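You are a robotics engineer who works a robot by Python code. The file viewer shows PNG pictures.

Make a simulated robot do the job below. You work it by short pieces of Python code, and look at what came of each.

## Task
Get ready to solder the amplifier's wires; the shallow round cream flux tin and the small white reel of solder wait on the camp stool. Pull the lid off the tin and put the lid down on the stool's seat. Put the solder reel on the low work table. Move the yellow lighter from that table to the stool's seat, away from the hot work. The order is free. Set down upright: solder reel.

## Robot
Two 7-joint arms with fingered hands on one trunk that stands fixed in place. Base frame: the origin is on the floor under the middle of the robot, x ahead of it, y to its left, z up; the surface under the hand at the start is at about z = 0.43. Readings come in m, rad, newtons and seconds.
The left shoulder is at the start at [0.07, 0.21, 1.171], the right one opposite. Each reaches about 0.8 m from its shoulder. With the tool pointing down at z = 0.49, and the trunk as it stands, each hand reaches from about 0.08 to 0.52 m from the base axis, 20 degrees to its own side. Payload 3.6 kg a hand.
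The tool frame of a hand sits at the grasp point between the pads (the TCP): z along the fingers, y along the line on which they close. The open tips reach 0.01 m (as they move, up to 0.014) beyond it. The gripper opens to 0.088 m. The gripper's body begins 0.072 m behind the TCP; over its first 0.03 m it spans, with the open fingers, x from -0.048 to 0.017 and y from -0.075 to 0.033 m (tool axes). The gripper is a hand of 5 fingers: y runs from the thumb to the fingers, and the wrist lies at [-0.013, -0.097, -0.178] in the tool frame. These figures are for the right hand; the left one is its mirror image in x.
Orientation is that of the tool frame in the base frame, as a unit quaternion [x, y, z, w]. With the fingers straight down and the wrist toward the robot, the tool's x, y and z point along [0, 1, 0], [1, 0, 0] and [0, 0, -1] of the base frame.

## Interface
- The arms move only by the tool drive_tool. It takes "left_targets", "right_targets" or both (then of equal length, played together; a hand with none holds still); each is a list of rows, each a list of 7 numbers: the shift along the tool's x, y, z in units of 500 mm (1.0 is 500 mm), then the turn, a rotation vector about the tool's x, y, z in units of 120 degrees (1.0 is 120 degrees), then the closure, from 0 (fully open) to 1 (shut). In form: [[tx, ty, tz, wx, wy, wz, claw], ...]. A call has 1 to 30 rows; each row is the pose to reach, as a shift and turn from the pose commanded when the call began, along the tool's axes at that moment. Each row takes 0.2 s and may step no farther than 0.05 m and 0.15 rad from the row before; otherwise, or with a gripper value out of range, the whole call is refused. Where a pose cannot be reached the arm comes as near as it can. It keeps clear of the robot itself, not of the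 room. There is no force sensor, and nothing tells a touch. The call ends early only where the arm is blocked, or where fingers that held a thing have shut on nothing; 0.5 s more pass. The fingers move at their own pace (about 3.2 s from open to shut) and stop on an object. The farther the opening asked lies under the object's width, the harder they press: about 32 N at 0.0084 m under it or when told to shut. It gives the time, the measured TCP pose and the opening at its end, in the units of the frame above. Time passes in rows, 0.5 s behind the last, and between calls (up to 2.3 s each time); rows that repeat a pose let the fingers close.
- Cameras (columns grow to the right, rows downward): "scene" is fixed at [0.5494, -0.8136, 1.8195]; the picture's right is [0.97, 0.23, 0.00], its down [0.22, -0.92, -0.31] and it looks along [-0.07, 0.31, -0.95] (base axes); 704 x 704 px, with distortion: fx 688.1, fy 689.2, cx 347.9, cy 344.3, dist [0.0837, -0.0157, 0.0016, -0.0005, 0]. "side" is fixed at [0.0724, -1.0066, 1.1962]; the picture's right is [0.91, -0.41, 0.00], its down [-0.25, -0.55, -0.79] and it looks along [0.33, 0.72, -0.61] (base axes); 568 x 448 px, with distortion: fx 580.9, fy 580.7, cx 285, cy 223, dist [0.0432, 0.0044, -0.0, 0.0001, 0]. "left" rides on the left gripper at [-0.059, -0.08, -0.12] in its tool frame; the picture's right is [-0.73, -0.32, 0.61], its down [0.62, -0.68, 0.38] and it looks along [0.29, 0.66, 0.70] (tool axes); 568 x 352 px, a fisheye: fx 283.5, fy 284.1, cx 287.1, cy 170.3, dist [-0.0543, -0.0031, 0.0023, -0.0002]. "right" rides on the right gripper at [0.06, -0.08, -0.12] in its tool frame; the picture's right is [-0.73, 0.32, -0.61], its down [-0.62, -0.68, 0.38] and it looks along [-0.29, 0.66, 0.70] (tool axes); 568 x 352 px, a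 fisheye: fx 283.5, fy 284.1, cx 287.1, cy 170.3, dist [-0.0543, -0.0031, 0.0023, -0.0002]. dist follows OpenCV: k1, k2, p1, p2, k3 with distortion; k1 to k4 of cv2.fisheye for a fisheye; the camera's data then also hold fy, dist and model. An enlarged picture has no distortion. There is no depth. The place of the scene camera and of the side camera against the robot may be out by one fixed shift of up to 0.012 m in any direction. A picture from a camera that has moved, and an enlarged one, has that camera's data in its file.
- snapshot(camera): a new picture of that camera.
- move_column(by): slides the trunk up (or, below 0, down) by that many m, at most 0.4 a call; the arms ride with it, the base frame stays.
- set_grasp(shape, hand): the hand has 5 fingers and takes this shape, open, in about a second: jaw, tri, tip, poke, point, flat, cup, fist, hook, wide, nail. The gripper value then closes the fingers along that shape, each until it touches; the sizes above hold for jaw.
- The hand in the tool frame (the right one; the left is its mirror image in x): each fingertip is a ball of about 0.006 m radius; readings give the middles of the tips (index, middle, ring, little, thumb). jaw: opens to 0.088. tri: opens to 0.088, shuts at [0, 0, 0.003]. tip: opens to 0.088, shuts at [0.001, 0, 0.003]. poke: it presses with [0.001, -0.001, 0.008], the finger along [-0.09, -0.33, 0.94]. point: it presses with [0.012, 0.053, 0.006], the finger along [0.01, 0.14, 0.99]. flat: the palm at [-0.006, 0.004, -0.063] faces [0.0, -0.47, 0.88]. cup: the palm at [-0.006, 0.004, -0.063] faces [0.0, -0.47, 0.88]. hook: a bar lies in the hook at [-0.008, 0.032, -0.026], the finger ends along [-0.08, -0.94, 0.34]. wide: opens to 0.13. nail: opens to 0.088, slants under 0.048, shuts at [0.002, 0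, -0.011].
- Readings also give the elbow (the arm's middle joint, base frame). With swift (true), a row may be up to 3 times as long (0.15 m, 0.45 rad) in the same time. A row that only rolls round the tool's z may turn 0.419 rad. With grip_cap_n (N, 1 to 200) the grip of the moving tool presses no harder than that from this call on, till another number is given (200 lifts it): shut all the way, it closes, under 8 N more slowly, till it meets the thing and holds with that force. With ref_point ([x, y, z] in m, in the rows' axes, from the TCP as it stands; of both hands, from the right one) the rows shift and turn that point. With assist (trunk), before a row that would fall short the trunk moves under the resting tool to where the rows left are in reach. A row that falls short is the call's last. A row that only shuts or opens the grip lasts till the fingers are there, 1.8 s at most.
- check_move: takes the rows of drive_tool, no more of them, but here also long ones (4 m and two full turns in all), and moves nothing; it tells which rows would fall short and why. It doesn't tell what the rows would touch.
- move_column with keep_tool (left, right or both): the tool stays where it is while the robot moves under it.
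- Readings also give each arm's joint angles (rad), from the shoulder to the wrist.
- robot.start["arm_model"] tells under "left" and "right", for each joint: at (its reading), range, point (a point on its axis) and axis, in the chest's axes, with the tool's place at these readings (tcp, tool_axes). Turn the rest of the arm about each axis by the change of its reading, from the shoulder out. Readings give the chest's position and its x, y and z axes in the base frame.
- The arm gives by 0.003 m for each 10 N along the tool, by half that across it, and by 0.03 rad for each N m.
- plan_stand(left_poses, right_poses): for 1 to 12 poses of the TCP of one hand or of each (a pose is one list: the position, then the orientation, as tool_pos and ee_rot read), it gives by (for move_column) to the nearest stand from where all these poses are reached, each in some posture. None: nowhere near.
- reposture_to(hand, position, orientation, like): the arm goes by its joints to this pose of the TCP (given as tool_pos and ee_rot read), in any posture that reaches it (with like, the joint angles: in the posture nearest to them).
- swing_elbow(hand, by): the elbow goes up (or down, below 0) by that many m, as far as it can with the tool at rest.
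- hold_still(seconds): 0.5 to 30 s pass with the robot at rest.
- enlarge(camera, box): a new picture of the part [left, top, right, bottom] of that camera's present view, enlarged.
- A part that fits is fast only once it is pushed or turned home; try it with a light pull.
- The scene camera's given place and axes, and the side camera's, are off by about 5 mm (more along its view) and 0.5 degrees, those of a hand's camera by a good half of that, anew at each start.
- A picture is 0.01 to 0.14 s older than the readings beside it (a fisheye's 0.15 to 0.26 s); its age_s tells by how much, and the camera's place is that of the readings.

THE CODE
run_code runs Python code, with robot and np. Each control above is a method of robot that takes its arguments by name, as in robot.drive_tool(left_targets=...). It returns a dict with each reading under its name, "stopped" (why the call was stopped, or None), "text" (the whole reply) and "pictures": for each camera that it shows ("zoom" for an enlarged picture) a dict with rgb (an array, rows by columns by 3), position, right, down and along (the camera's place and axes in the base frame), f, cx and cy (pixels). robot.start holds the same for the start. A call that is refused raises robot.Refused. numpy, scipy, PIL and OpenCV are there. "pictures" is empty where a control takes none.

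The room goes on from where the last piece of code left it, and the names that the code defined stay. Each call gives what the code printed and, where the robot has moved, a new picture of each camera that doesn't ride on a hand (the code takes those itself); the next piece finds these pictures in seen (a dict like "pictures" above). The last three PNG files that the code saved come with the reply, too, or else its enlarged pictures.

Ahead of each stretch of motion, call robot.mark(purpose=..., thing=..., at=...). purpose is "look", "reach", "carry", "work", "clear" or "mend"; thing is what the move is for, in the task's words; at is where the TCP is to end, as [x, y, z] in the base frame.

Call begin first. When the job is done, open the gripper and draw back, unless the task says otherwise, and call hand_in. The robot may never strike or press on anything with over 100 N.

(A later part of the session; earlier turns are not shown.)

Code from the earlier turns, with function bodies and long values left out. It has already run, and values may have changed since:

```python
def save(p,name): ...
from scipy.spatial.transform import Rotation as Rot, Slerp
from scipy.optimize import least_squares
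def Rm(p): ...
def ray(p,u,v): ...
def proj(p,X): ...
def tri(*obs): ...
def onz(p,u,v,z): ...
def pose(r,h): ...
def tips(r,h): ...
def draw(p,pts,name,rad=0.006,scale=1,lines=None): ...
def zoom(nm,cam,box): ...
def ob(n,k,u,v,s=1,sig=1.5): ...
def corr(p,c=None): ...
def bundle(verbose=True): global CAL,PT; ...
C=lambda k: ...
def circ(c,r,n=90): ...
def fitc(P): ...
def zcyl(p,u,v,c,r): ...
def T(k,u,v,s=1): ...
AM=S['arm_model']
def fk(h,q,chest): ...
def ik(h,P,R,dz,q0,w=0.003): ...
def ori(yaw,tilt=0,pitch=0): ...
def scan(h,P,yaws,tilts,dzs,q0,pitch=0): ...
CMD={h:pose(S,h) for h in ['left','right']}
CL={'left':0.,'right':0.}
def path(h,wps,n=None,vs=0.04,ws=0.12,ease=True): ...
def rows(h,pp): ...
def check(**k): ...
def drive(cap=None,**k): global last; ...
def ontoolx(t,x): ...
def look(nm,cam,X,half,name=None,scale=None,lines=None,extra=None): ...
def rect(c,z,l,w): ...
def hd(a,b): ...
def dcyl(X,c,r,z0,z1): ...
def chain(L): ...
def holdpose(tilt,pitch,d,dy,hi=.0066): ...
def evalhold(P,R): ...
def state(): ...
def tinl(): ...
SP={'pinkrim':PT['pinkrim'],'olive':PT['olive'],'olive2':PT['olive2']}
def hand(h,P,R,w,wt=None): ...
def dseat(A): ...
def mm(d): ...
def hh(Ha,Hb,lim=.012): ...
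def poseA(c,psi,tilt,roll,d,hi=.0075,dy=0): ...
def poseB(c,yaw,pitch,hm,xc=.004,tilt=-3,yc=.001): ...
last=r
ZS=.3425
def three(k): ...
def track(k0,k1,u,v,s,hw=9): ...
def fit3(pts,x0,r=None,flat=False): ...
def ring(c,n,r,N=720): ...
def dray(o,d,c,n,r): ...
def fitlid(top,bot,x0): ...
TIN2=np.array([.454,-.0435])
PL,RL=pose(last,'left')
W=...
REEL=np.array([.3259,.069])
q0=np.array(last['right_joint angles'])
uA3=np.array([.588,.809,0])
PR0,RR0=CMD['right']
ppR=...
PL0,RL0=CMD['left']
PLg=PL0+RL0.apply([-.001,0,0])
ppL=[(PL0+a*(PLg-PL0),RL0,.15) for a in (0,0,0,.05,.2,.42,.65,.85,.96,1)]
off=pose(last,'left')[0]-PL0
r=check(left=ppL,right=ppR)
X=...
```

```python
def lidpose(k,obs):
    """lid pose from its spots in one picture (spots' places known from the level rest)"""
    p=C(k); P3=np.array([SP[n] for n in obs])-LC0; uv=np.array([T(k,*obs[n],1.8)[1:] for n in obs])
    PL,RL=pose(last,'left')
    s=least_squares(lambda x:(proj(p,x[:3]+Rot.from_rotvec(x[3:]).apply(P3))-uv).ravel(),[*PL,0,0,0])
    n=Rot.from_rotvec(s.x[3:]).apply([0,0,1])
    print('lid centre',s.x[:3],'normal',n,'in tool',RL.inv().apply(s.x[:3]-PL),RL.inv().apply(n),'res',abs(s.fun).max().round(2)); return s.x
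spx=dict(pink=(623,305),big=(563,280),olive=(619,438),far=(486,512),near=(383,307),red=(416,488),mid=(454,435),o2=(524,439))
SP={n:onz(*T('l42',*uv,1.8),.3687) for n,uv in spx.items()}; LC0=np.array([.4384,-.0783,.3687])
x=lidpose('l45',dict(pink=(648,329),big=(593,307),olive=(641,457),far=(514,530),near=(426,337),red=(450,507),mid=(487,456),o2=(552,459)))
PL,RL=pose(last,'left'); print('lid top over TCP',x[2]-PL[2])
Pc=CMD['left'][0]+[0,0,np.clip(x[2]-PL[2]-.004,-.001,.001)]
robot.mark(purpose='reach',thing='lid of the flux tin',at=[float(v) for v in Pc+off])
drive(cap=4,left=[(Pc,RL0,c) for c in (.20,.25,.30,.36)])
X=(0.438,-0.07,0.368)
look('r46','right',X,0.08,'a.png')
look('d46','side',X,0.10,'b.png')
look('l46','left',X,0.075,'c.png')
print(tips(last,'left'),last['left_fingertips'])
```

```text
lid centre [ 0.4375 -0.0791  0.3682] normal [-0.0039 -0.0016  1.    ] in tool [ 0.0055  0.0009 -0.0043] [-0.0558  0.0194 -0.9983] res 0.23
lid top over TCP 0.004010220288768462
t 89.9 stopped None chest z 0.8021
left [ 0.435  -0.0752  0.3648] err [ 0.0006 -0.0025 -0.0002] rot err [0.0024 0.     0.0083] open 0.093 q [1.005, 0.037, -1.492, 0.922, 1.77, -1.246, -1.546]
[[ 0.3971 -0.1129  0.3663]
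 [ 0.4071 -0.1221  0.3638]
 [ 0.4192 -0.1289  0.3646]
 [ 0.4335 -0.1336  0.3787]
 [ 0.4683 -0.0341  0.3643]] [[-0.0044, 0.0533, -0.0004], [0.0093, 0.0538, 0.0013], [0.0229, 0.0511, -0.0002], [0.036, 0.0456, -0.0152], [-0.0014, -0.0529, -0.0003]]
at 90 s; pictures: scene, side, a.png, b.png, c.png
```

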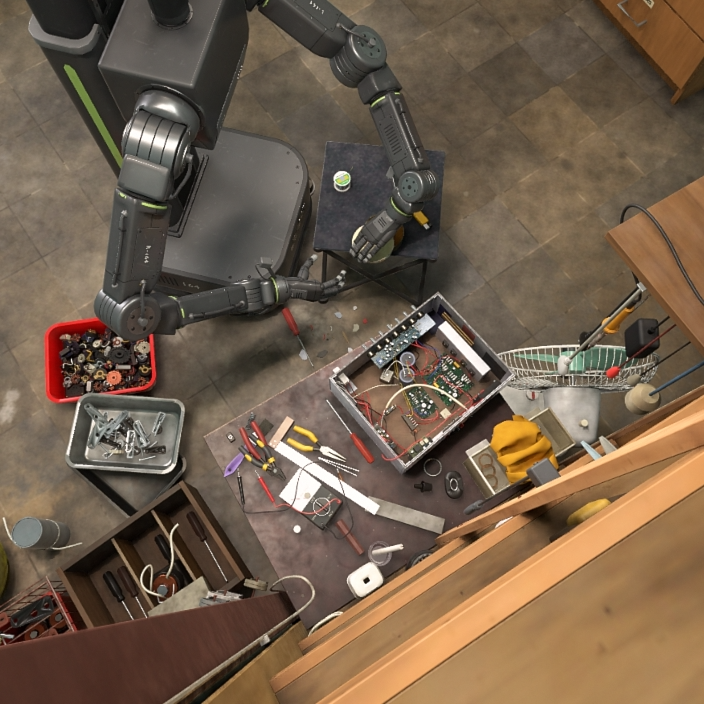

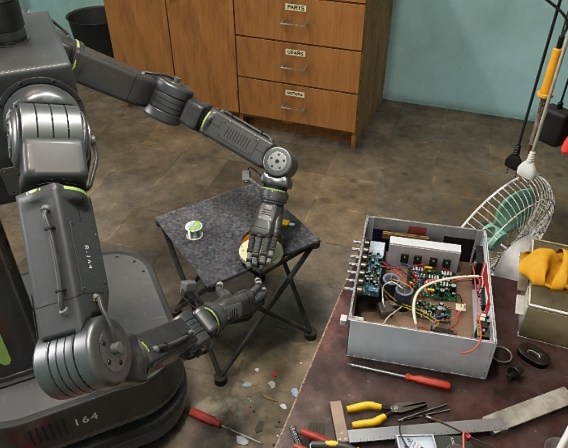

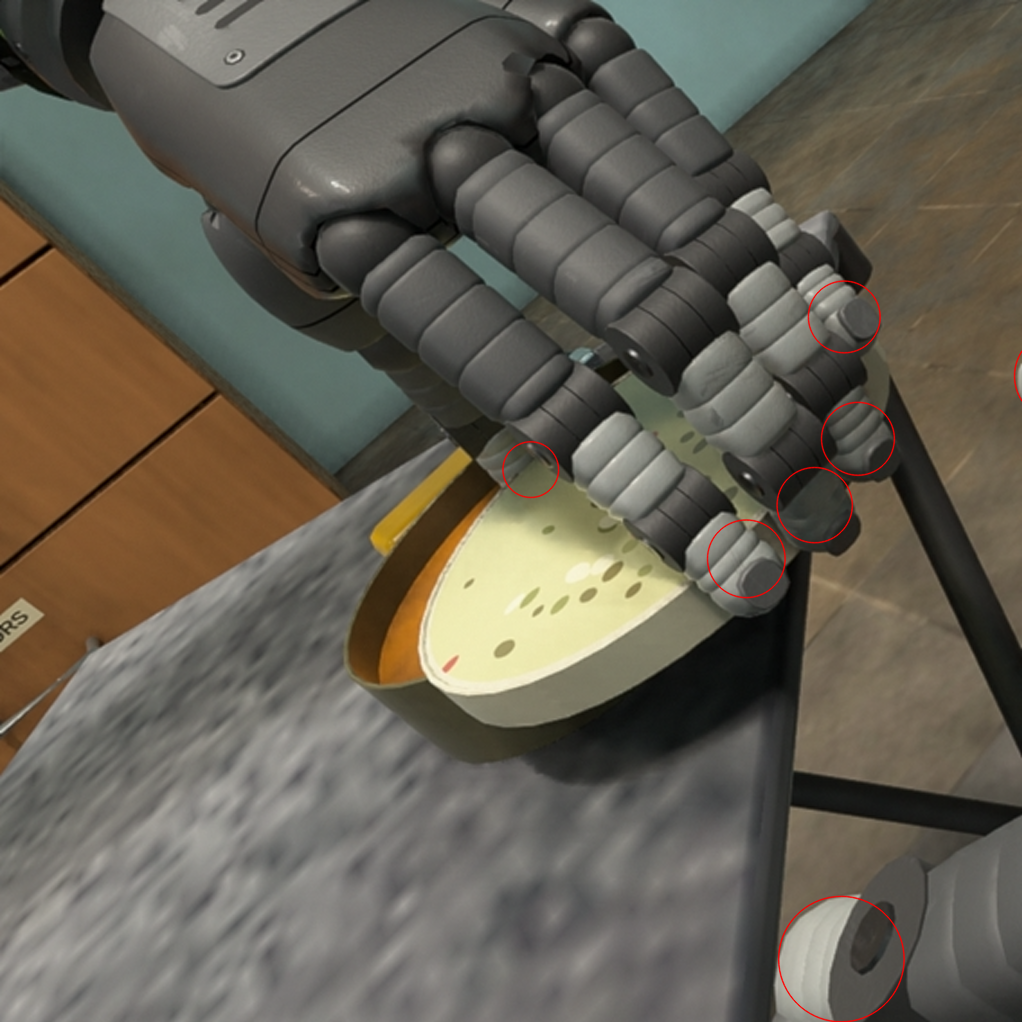

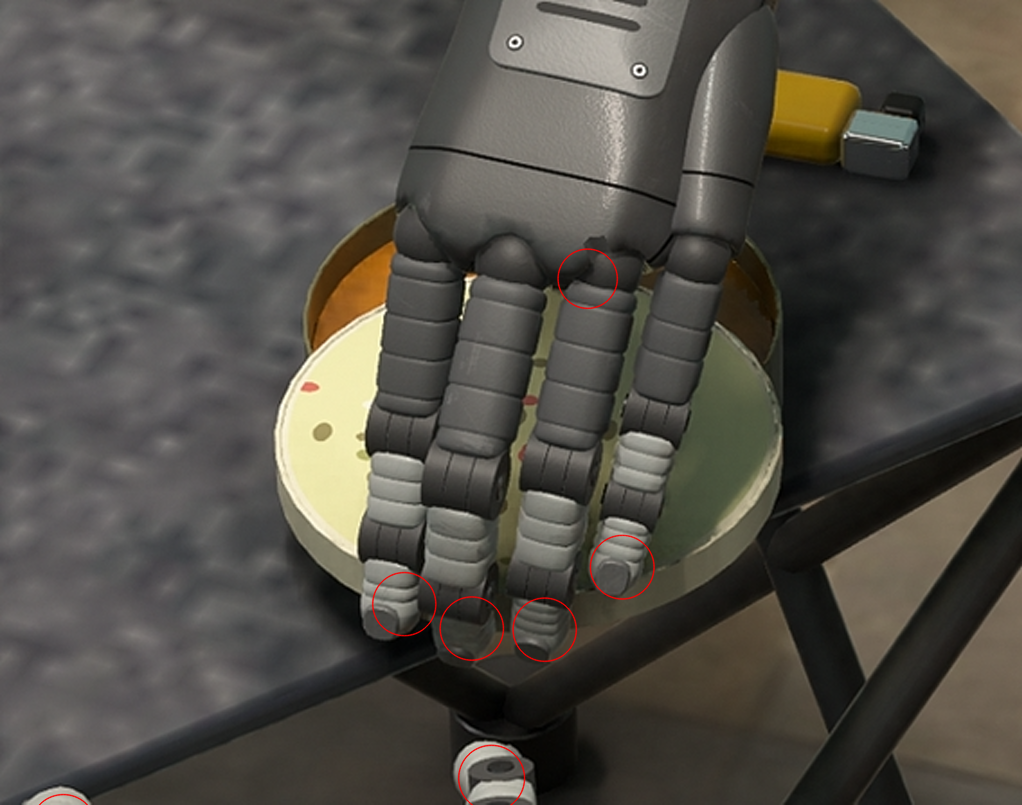

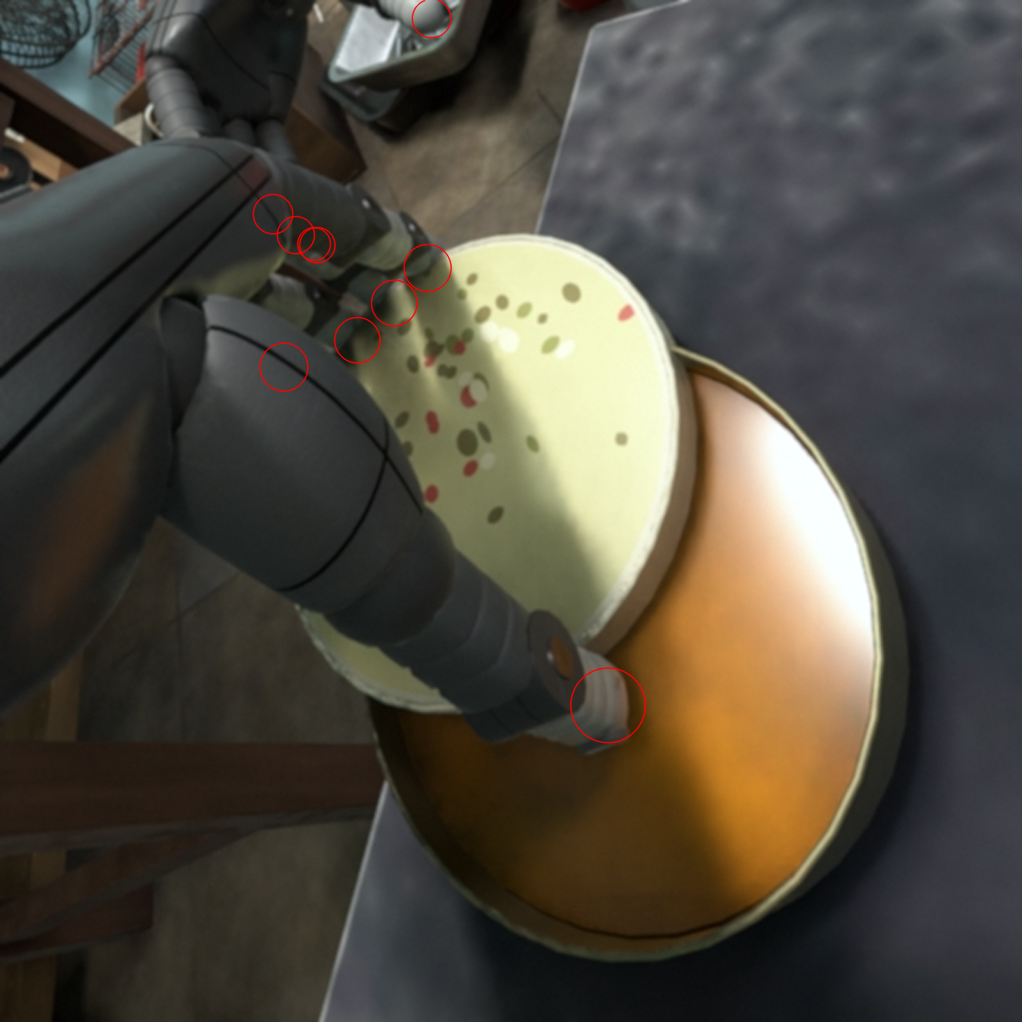

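```python
x=lidpose('l46',dict(pink=(626,313),big=(571,292),olive=(621,439),far=(495,515),red=(431,494),mid=(467,442),o2=(533,443)))
off=np.array([.0005,-.0024,-.0003])
P0=CMD['left'][0]
Rf=ori(-110,-3,-1)
PLd=np.array([.427,.11,.3505])
wp=[(P0+[.001,.004,.008],RL0,.36),(P0+[.002,.016,.018],RL0,.36),(np.array([.436,-.02,.387])-off,ori(-127,-3,-1),.36),(np.array([.431,.065,.385])-off,ori(-116,-3,-1),.36),(np.array([.4275,.103,.367])-off,ori(-111,-3,-1),.36),(PLd-off+[0,0,.002],Rf,.36)]
pp=[(P0+[0,.001,.003],RL0,.36)]+path('left',wp,vs=.022)+[(PLd-off,Rf,.36)]
for p,R,c in pp:
    H=hand('left',p+off,R,.0535); A=np.vstack(list(H.values())); lc=p+off+R.apply([.005,.002,0]); rg=circ([*lc[:2],p[2]+off[2]-.0048],.0494)
    print(p+off,'hand-tin',((dcyl(A[:,:3],TIN2,.048,ZS,.367)-A[:,3]).min()*1000).round(1),'lid-tin',(dcyl(rg,TIN2,.048,ZS,.367).min()*1000).round(1),'low',((A[:,2]-A[:,3]).min()-ZS).round(4))
r=check(left=pp)
```

```text
lid centre [ 0.4367 -0.0817  0.3694] normal [0.0024 0.004  1.    ] in tool [ 0.0053  0.0039 -0.0048] [-0.0547  0.011  -0.9984] res 0.47
[ 0.4349 -0.0741  0.3677] hand-tin -6.6 lid-tin -4.1 low 0.0177
[ 0.4358 -0.0716  0.3719] hand-tin -2.4 lid-tin 0.1 low 0.0219
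[ 0.4369 -0.0597  0.3825] hand-tin 8.2 lid-tin 10.7 low 0.0325
[ 0.4366 -0.0407  0.3858] hand-tin 11.5 lid-tin 14.0 low 0.0358
[ 0.436  -0.0201  0.387 ] hand-tin 12.5 lid-tin 15.2 low 0.037
[ 0.4352 -0.0001  0.3869] hand-tin 12.4 lid-tin 15.1 low 0.0369
[0.4341 0.0202 0.3866] hand-tin 12.0 lid-tin 14.8 low 0.0365
[0.4328 0.0403 0.386 ] hand-tin 11.7 lid-tin 14.2 low 0.036
[0.4314 0.0598 0.3853] hand-tin 14.1 lid-tin 14.0 low 0.0352
[0.4298 0.0794 0.3818] hand-tin 20.8 lid-tin 25.4 low 0.0318
[0.428  0.0978 0.3717] hand-tin 33.2 lid-tin 41.9 low 0.0217
[0.4272 0.107  0.3605] hand-tin 40.8 lid-tin 51.3 low 0.0105
[0.427  0.11   0.3525] hand-tin 42.8 lid-tin 54.3 low 0.0025
[0.427  0.11   0.3505] hand-tin 42.8 lid-tin 54.3 low 0.0005
every row is in reach
left fingertips at the last pose, as now bent (base frame): [[0.403, 0.062, 0.351], [0.416, 0.057, 0.35], [0.43, 0.055, 0.35], [0.445, 0.055, 0.364], [0.443, 0.161, 0.349]]
at 90 s; pictures: scene, side
```

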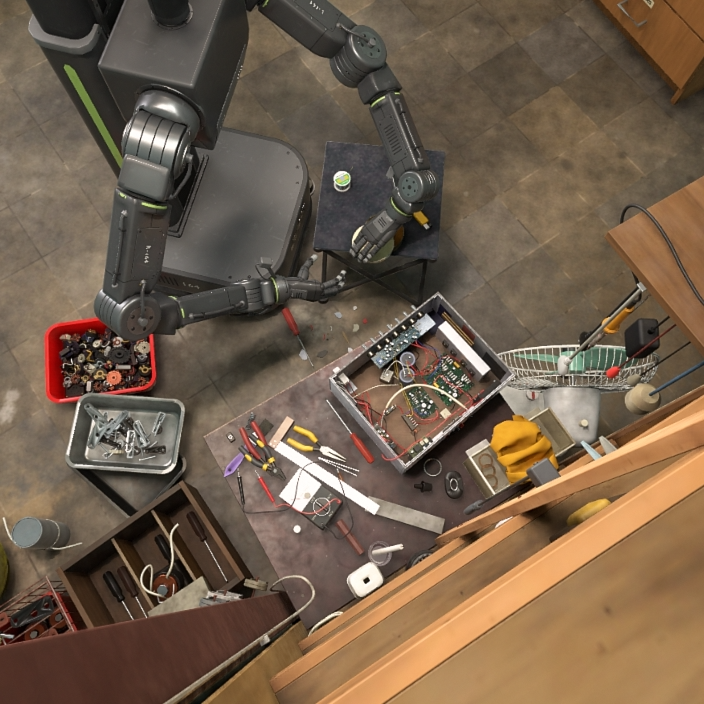

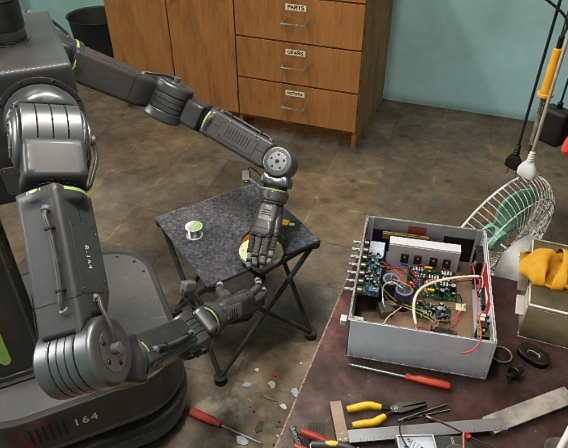

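```python
pp=pp[:2]+[(P0+[.0015,.009,.013],RL0,.36)]+pp[2:]
robot.mark(purpose='carry',thing='lid of the flux tin',at=[float(v) for v in PLd])
drive(left=pp)
X=(0.43,0.105,0.35)
look('s47','scene',(0.43,0.05,0.35),0.19,'a.png')
look('d47','side',X,0.11,'b.png')
look('l47','left',X,0.075,'c.png')
print(tips(last,'left'),last['left_fingertips'])
```

```text
t 93.2 stopped None chest z 0.8006
left [0.4274 0.1105 0.35  ] err [ 0.0009 -0.0019 -0.0008] rot err [-0.0024 -0.0022 -0.0033] open 0.0933 q [0.922, 0.658, -1.477, 1.41, 1.819, -1.03, -1.419]
[[0.4043 0.063  0.351 ]
 [0.4175 0.0568 0.3493]
 [0.4317 0.0549 0.3499]
 [0.4463 0.0553 0.3643]
 [0.4456 0.1609 0.3483]] [[-0.0053, 0.0526, 0.0003], [0.0093, 0.0538, 0.0013], [0.0232, 0.0507, -0.0001], [0.036, 0.0456, -0.0152], [-0.0002, -0.0536, 0.0007]]
at 93 s; pictures: scene, side, a.png, b.png, c.png
```

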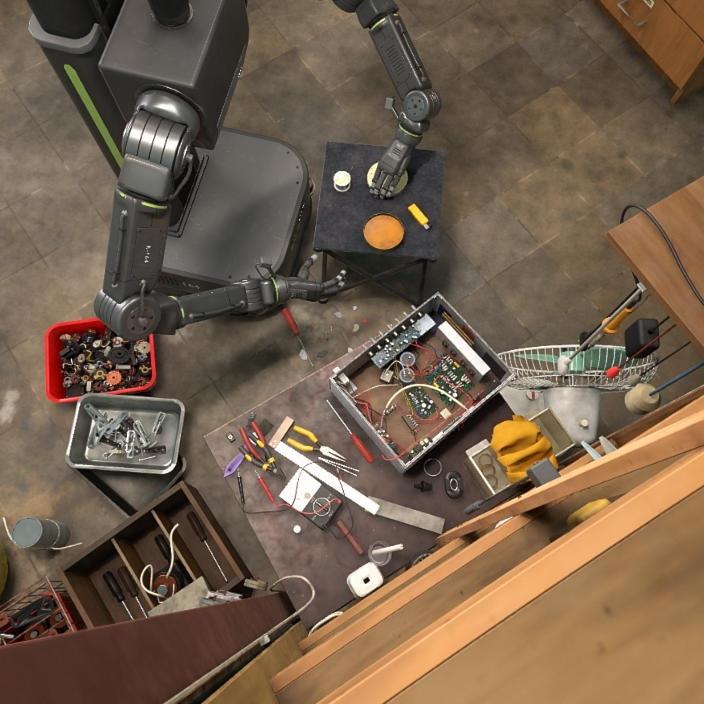

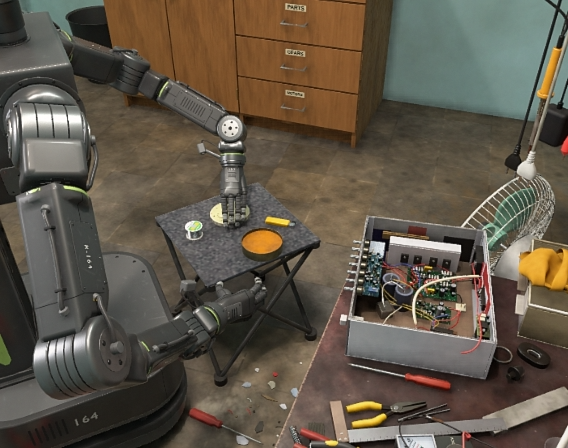

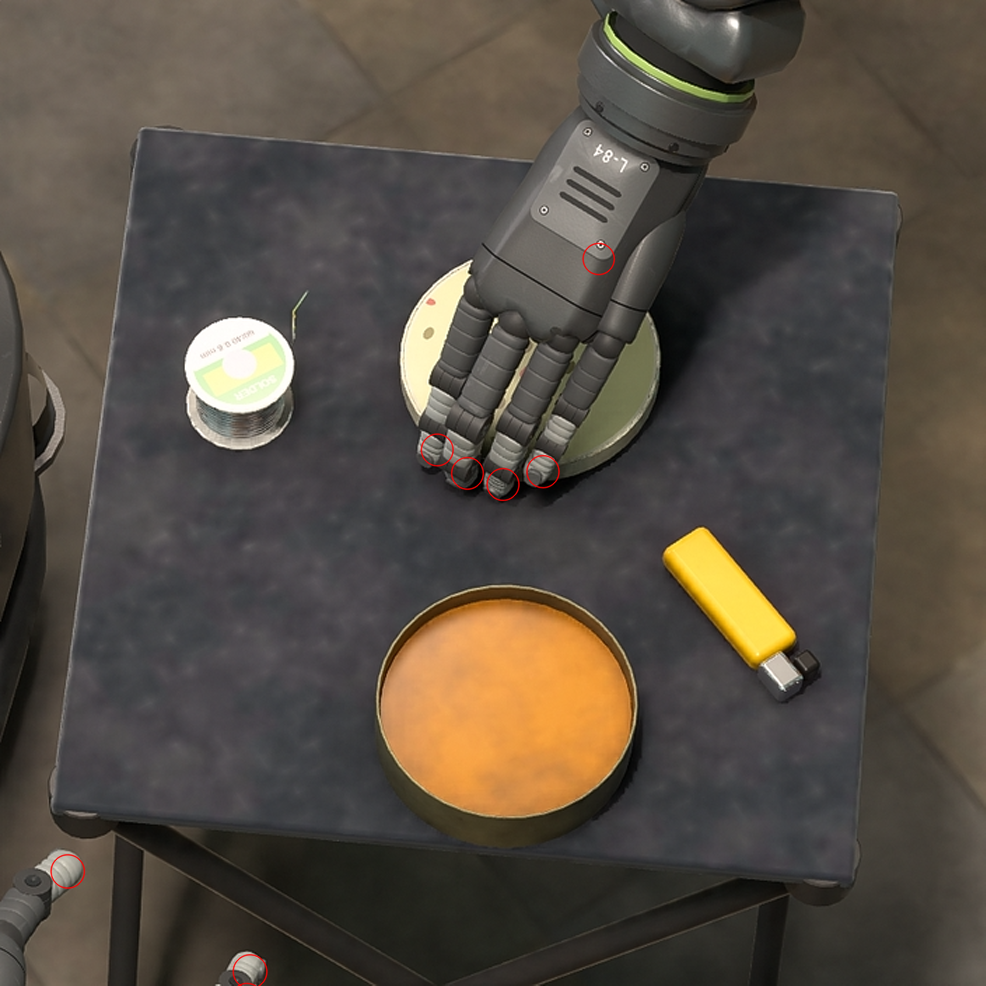

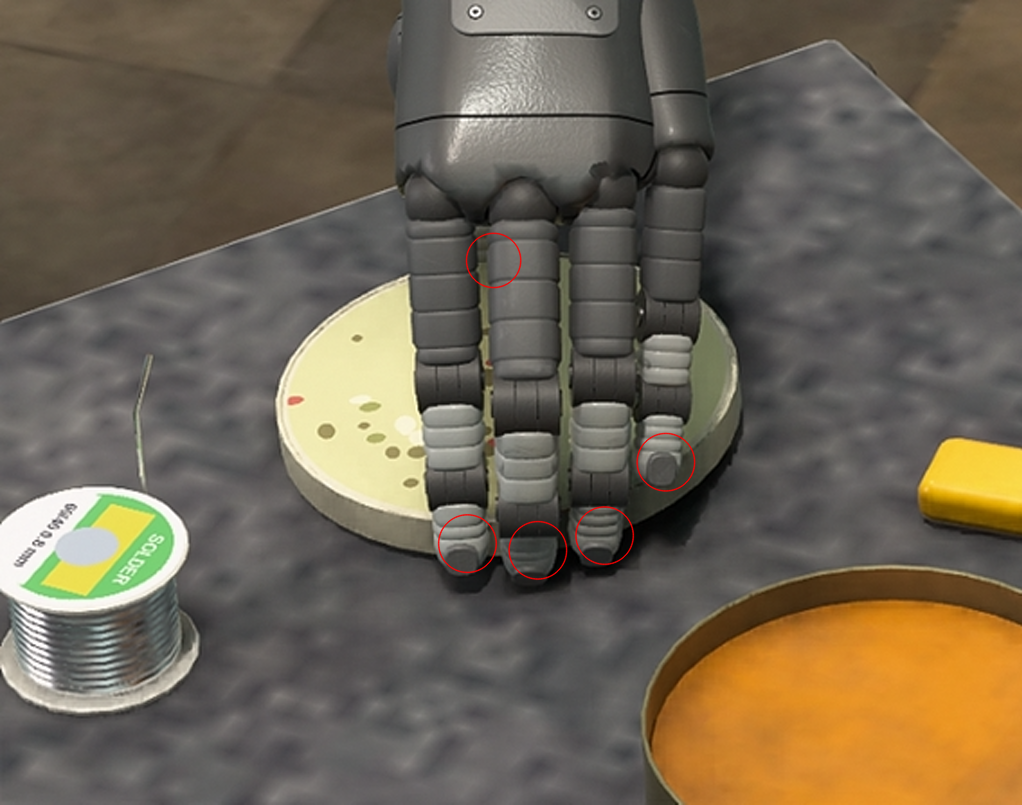

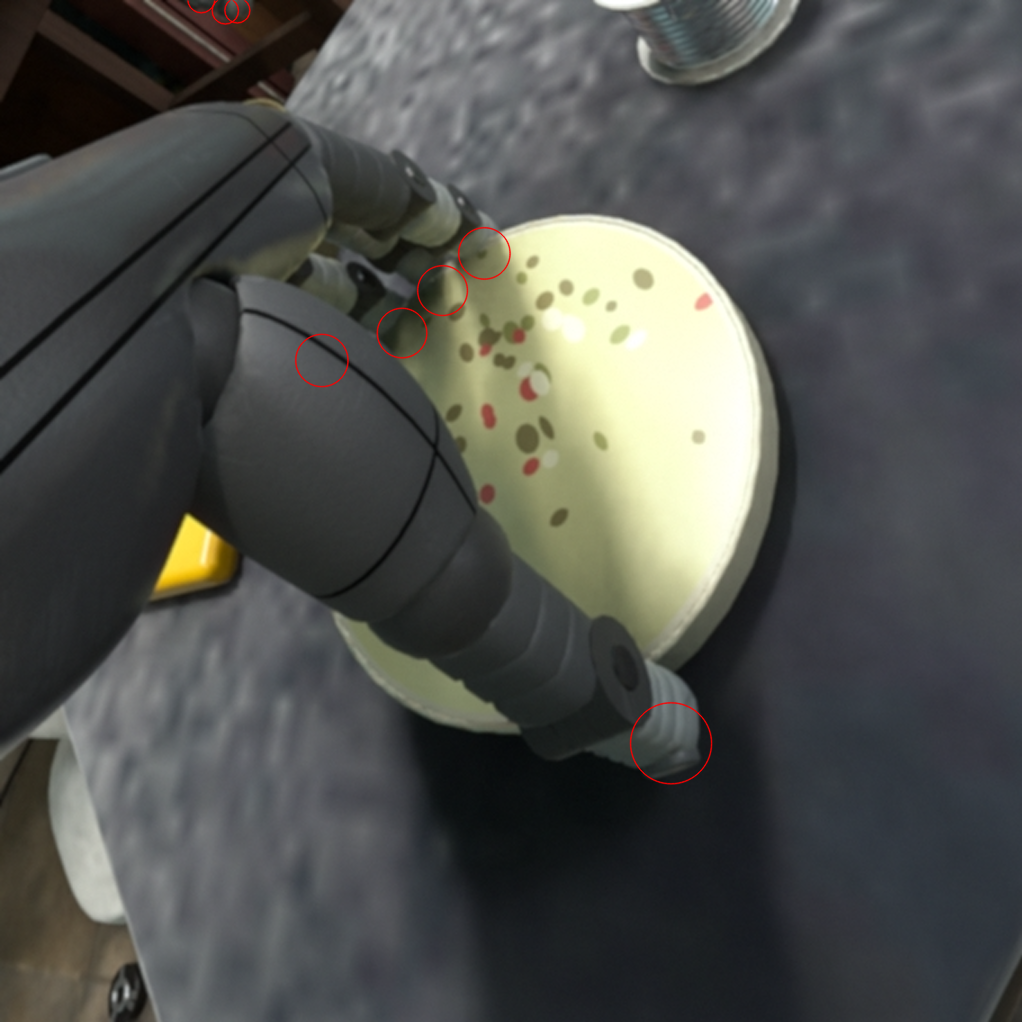

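```python
P0,R0_=CMD['left']
pp=[(P0,R0_,.12)]
CL['left']=.12
Pend=np.array([.41,.28,.47])
pp+=path('left',[(P0+[0,.001,.03],R0_,.1),(np.array([.425,.17,.43]),ori(-100,-3,0),.05),(Pend,ori(-75,0,0),0)],vs=.035)
r=check(left=pp)
if 'every row is in reach' in r['text']:
    robot.mark(purpose='clear',thing='lid of the flux tin',at=[float(v) for v in Pend])
    drive(left=pp)
    look('s48','scene',(0.43,0.05,0.35),0.19,'a.png')
    look('d48','side',(0.42,0.05,0.35),0.19,'b.png')
```

```text
every row is in reach
left fingertips at the last pose, as now bent (base frame): [[0.418, 0.226, 0.469], [0.432, 0.228, 0.468], [0.444, 0.236, 0.469], [0.456, 0.243, 0.484], [0.396, 0.329, 0.469]]
t 96.7 stopped None chest z 0.8023
left [0.4095 0.2773 0.4676] err [-0.0005 -0.0027 -0.0024] rot err [-0.0037 -0.0025 -0.0012] open 0.1298 q [0.929, 1.337, -1.342, 1.892, 1.883, -0.815, -1.042]
at 97 s; pictures: scene, side, a.png, b.png
```

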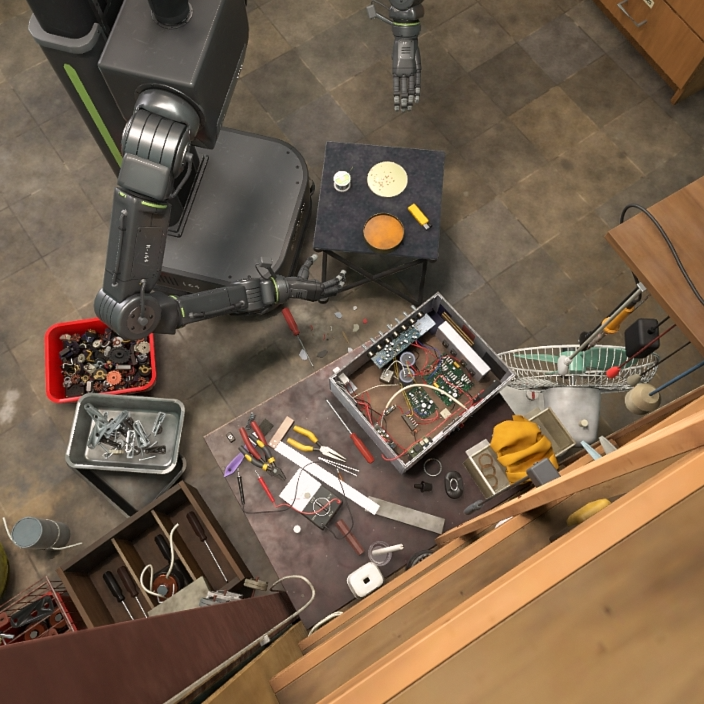

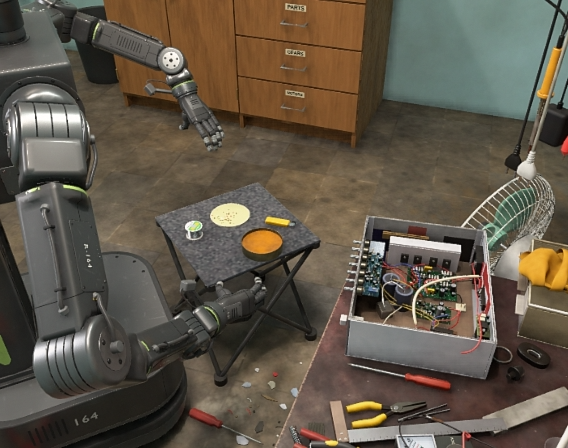

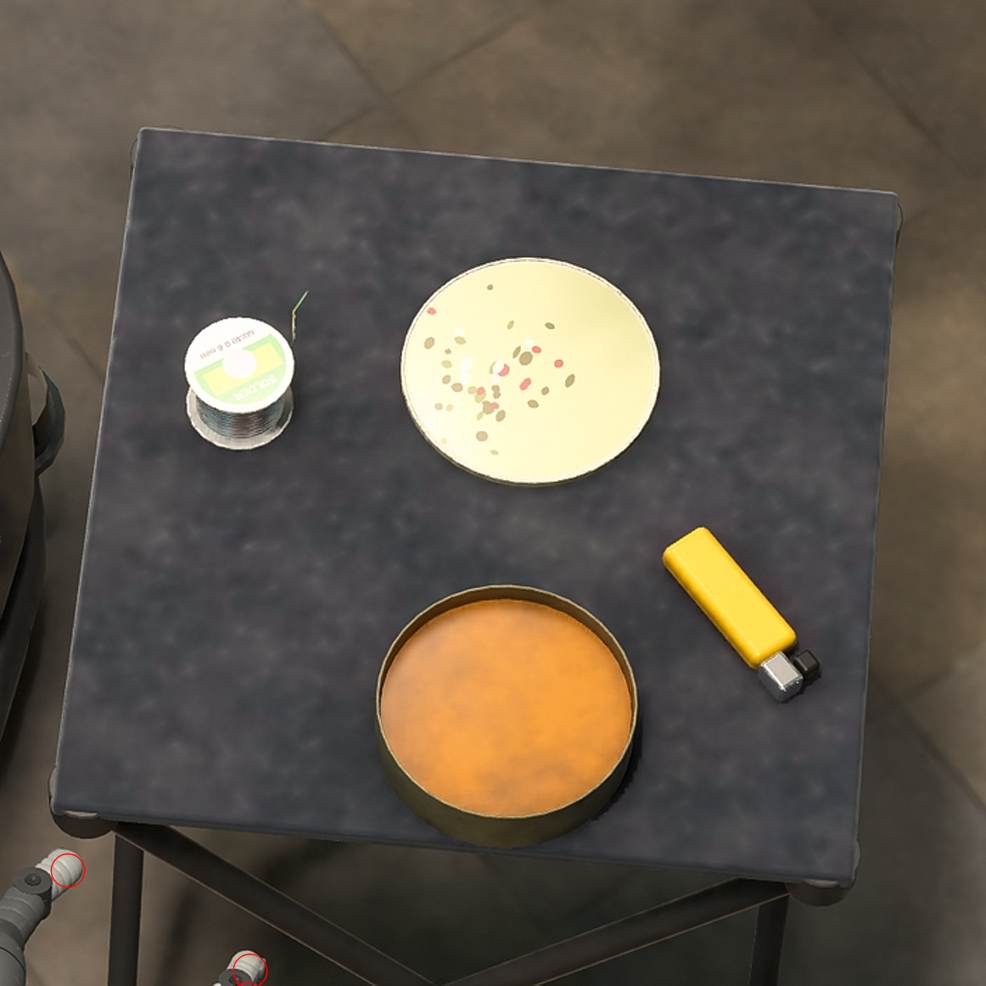

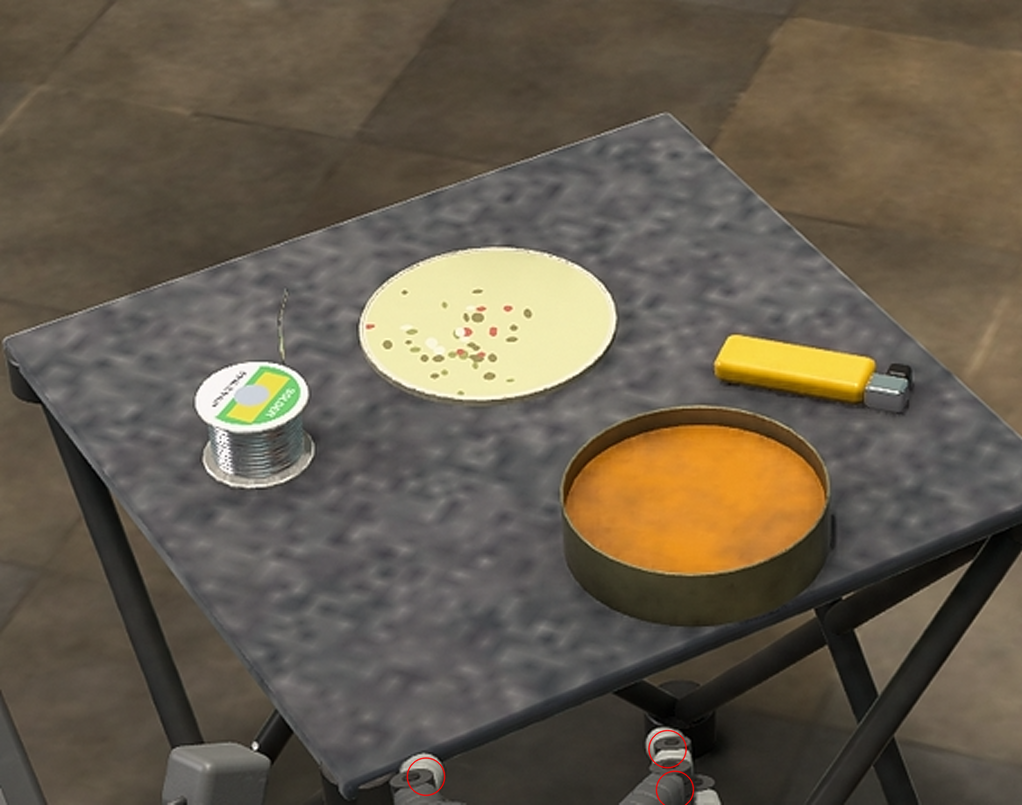

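```python
REEL=np.array([.326,.0692]); Rr=ori(100,0,0); Pr=np.r_[REEL,.3655]-Rr.apply([-.0015,0.001,0]); print(Pr)
ST=np.array([[.259,.1802],[.5527,.2205],[.5928,-.0742],[.299,-.1125]]); sc=ST.mean(0); e1=(ST[2]-ST[3])/np.linalg.norm(ST[2]-ST[3]); e2=np.array([-e1[1],e1[0]])
def dseat2(A):
    q=np.c_[(A[:,:2]-sc)@e1,(A[:,:2]-sc)@e2,A[:,2]-(ZS-.02)]; d=abs(q)-[.152,.152,.02]
    return np.linalg.norm(np.maximum(d,0),axis=1)+np.minimum(d.max(1),0)-A[:,3]
WIRE=np.vstack([np.linspace(W[0][0],W[1][0],5),np.linspace(W[1][0],[.343,.087,.36],8)])
cl_=CL['right']; CL['right']=0
wpR=[(np.array([.342,-.135,.415]),ori(10,52),.05),(np.array([.332,-.04,.437]),ori(62,20),.15),(np.array([.326,.052,.425]),ori(96,2),.22),(Pr+[0,0,.028],Rr,.25),(Pr,Rr,.25)]
ppR=path('right',wpR,vs=.025,ws=.135); CL['right']=cl_
for p,R,c in ppR:
    A=np.vstack(list(hand('right',p,R,.05-.044*c).values()))
    print(p,'seat %.0f tin %.0f reel %.0f wire %.0f'%tuple(1000*np.array([dseat2(A).min(),(dcyl(A[:,:3],TIN2,.048,ZS,.367)-A[:,3]).min(),(dcyl(A[:,:3],REEL,.0205,ZS,.371)-A[:,3]).min(),(np.linalg.norm(A[:,None,:3]-WIRE,axis=2)-A[:,None,3]).min()])))
print(len(ppR)); r=check(right=ppR)
Rt=ori(-25,0,0); Pt=np.array([.402,-.512,.453])
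long=[ppR[i] for i in range(1,len(ppR),2)]+[ppR[-1],(Pr+[0,-.005,.05],Rr,.6),(np.array([.36,-.08,.47]),ori(70),.6),(np.array([.375,-.25,.53]),ori(30),.6),(np.array([.365,-.42,.55]),ori(-5),.6),(np.array([.385,-.51,.53]),ori(-22),.6),(Pt,Rt,.6)]
r=check(right=long)
```

```text
[0.3247 0.068  0.3655]
[ 0.3511 -0.1634  0.3788] seat 41 tin 90 reel 191 wire 230
[ 0.3494 -0.1598  0.3864] seat 46 tin 85 reel 191 wire 231
[ 0.3473 -0.1546  0.3953] seat 53 tin 80 reel 192 wire 231
[ 0.3454 -0.1487  0.4033] seat 59 tin 75 reel 193 wire 230
[ 0.3436 -0.1422  0.41  ] seat 62 tin 70 reel 191 wire 220
[ 0.342  -0.1351  0.4149] seat 59 tin 65 reel 180 wire 208
[ 0.3406 -0.1273  0.4188] seat 58 tin 62 reel 169 wire 196
[ 0.3393 -0.1185  0.4226] seat 60 tin 58 reel 157 wire 183
[ 0.3382 -0.1089  0.426 ] seat 64 tin 55 reel 145 wire 169
[ 0.337  -0.0985  0.4292] seat 69 tin 54 reel 133 wire 156
[ 0.336  -0.0873  0.4319] seat 72 tin 55 reel 121 wire 142
[ 0.3349 -0.0755  0.4341] seat 75 tin 57 reel 108 wire 128
[ 0.3339 -0.0632  0.4358] seat 77 tin 60 reel 96 wire 113
[ 0.3329 -0.0504  0.4368] seat 78 tin 63 reel 85 wire 99
[ 0.3318 -0.0371  0.437 ] seat 79 tin 68 reel 74 wire 86
[ 0.3306 -0.0215  0.4365] seat 80 tin 77 reel 65 wire 71
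[ 0.3295 -0.0037  0.4352] seat 80 tin 87 reel 56 wire 55
[0.3284 0.0148 0.4332] seat 79 tin 99 reel 50 wire 38
[0.3273 0.0323 0.4303] seat 76 tin 97 reel 48 wire 24
[0.3263 0.0475 0.4266] seat 72 tin 97 reel 44 wire 17
[0.3253 0.0605 0.4159] seat 62 tin 96 reel 34 wire 14
[0.3247 0.068  0.3923] seat 38 tin 91 reel 17 wire 18
[0.3247 0.068  0.3747] seat 21 tin 89 reel 10 wire 16
[0.3247 0.068  0.3655] seat 11 tin 88 reel 8 wire 14
24
every row is in reach
right fingertips at the last pose, as now bent (base frame): [[0.313, 0.104, 0.361], [0.327, 0.107, 0.361], [0.341, 0.11, 0.363], [0.353, 0.113, 0.376], [0.332, 0.028, 0.362]]
every row is in reach
right fingertips at the last pose, as now bent (base frame): [[0.438, -0.524, 0.45], [0.433, -0.537, 0.45], [0.427, -0.55, 0.452], [0.423, -0.562, 0.465], [0.365, -0.496, 0.45]]
at 97 s; pictures: scene, side
```

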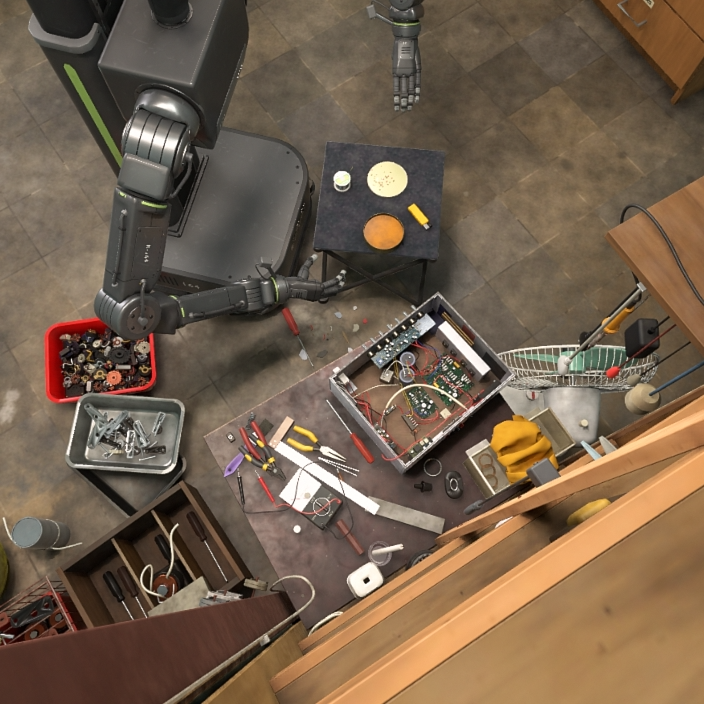

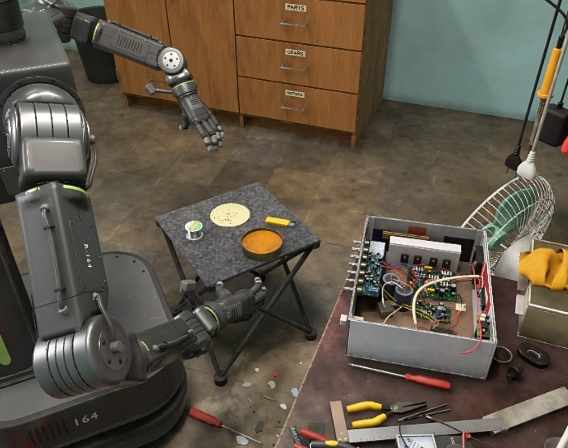

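```python
robot.mark(purpose='reach',thing='solder reel',at=[float(v) for v in Pr])
r=robot.set_grasp(shape='tri',hand='right'); last=r; CL['right']=0
print(r['stopped'],pose(r,'right')[0],CMD['right'][0],r['right_fingertips'])
if r['stopped'] is None:
    drive(cap=10,right=ppR)
    X=(*REEL,0.365)
    look('s49','scene',X,0.09,'a.png')
    look('d49','side',X,0.09,'b.png')
    look('r49','right',X,0.06,'c.png',lines=[circ([*REEL,.3709],.0205)])
    print(tips(last,'right'),last['right_fingertips'])
```

```text
None [ 0.3525 -0.166   0.3731] [ 0.352 -0.165  0.375] [[0.0067, 0.0463, 0.0025], [-0.0072, 0.0488, 0.0026], [-0.0209, -0.0063, -0.0422], [-0.0318, -0.008, -0.0466], [-0.0003, -0.0505, 0.0013]]
t 102.9 stopped None chest z 0.8007
right [0.3259 0.0676 0.366 ] err [ 0.0012 -0.0004  0.0005] rot err [ 0.      0.     -0.0023] open 0.0666 q [1.415, 0.194, -2.286, 1.768, 1.145, -0.244, 0.07]
[[0.3124 0.1038 0.3639]
 [0.3262 0.1077 0.3634]
 [0.3475 0.0655 0.412 ]
 [0.357  0.0663 0.4182]
 [0.3324 0.028  0.3624]] [[0.0071, 0.038, 0.0021], [-0.0072, 0.0394, 0.0026], [-0.0209, -0.0058, -0.046], [-0.0304, -0.0066, -0.0522], [0.0004, -0.0401, 0.0036]]
at 103 s; pictures: scene, side, a.png, b.png, c.png
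```

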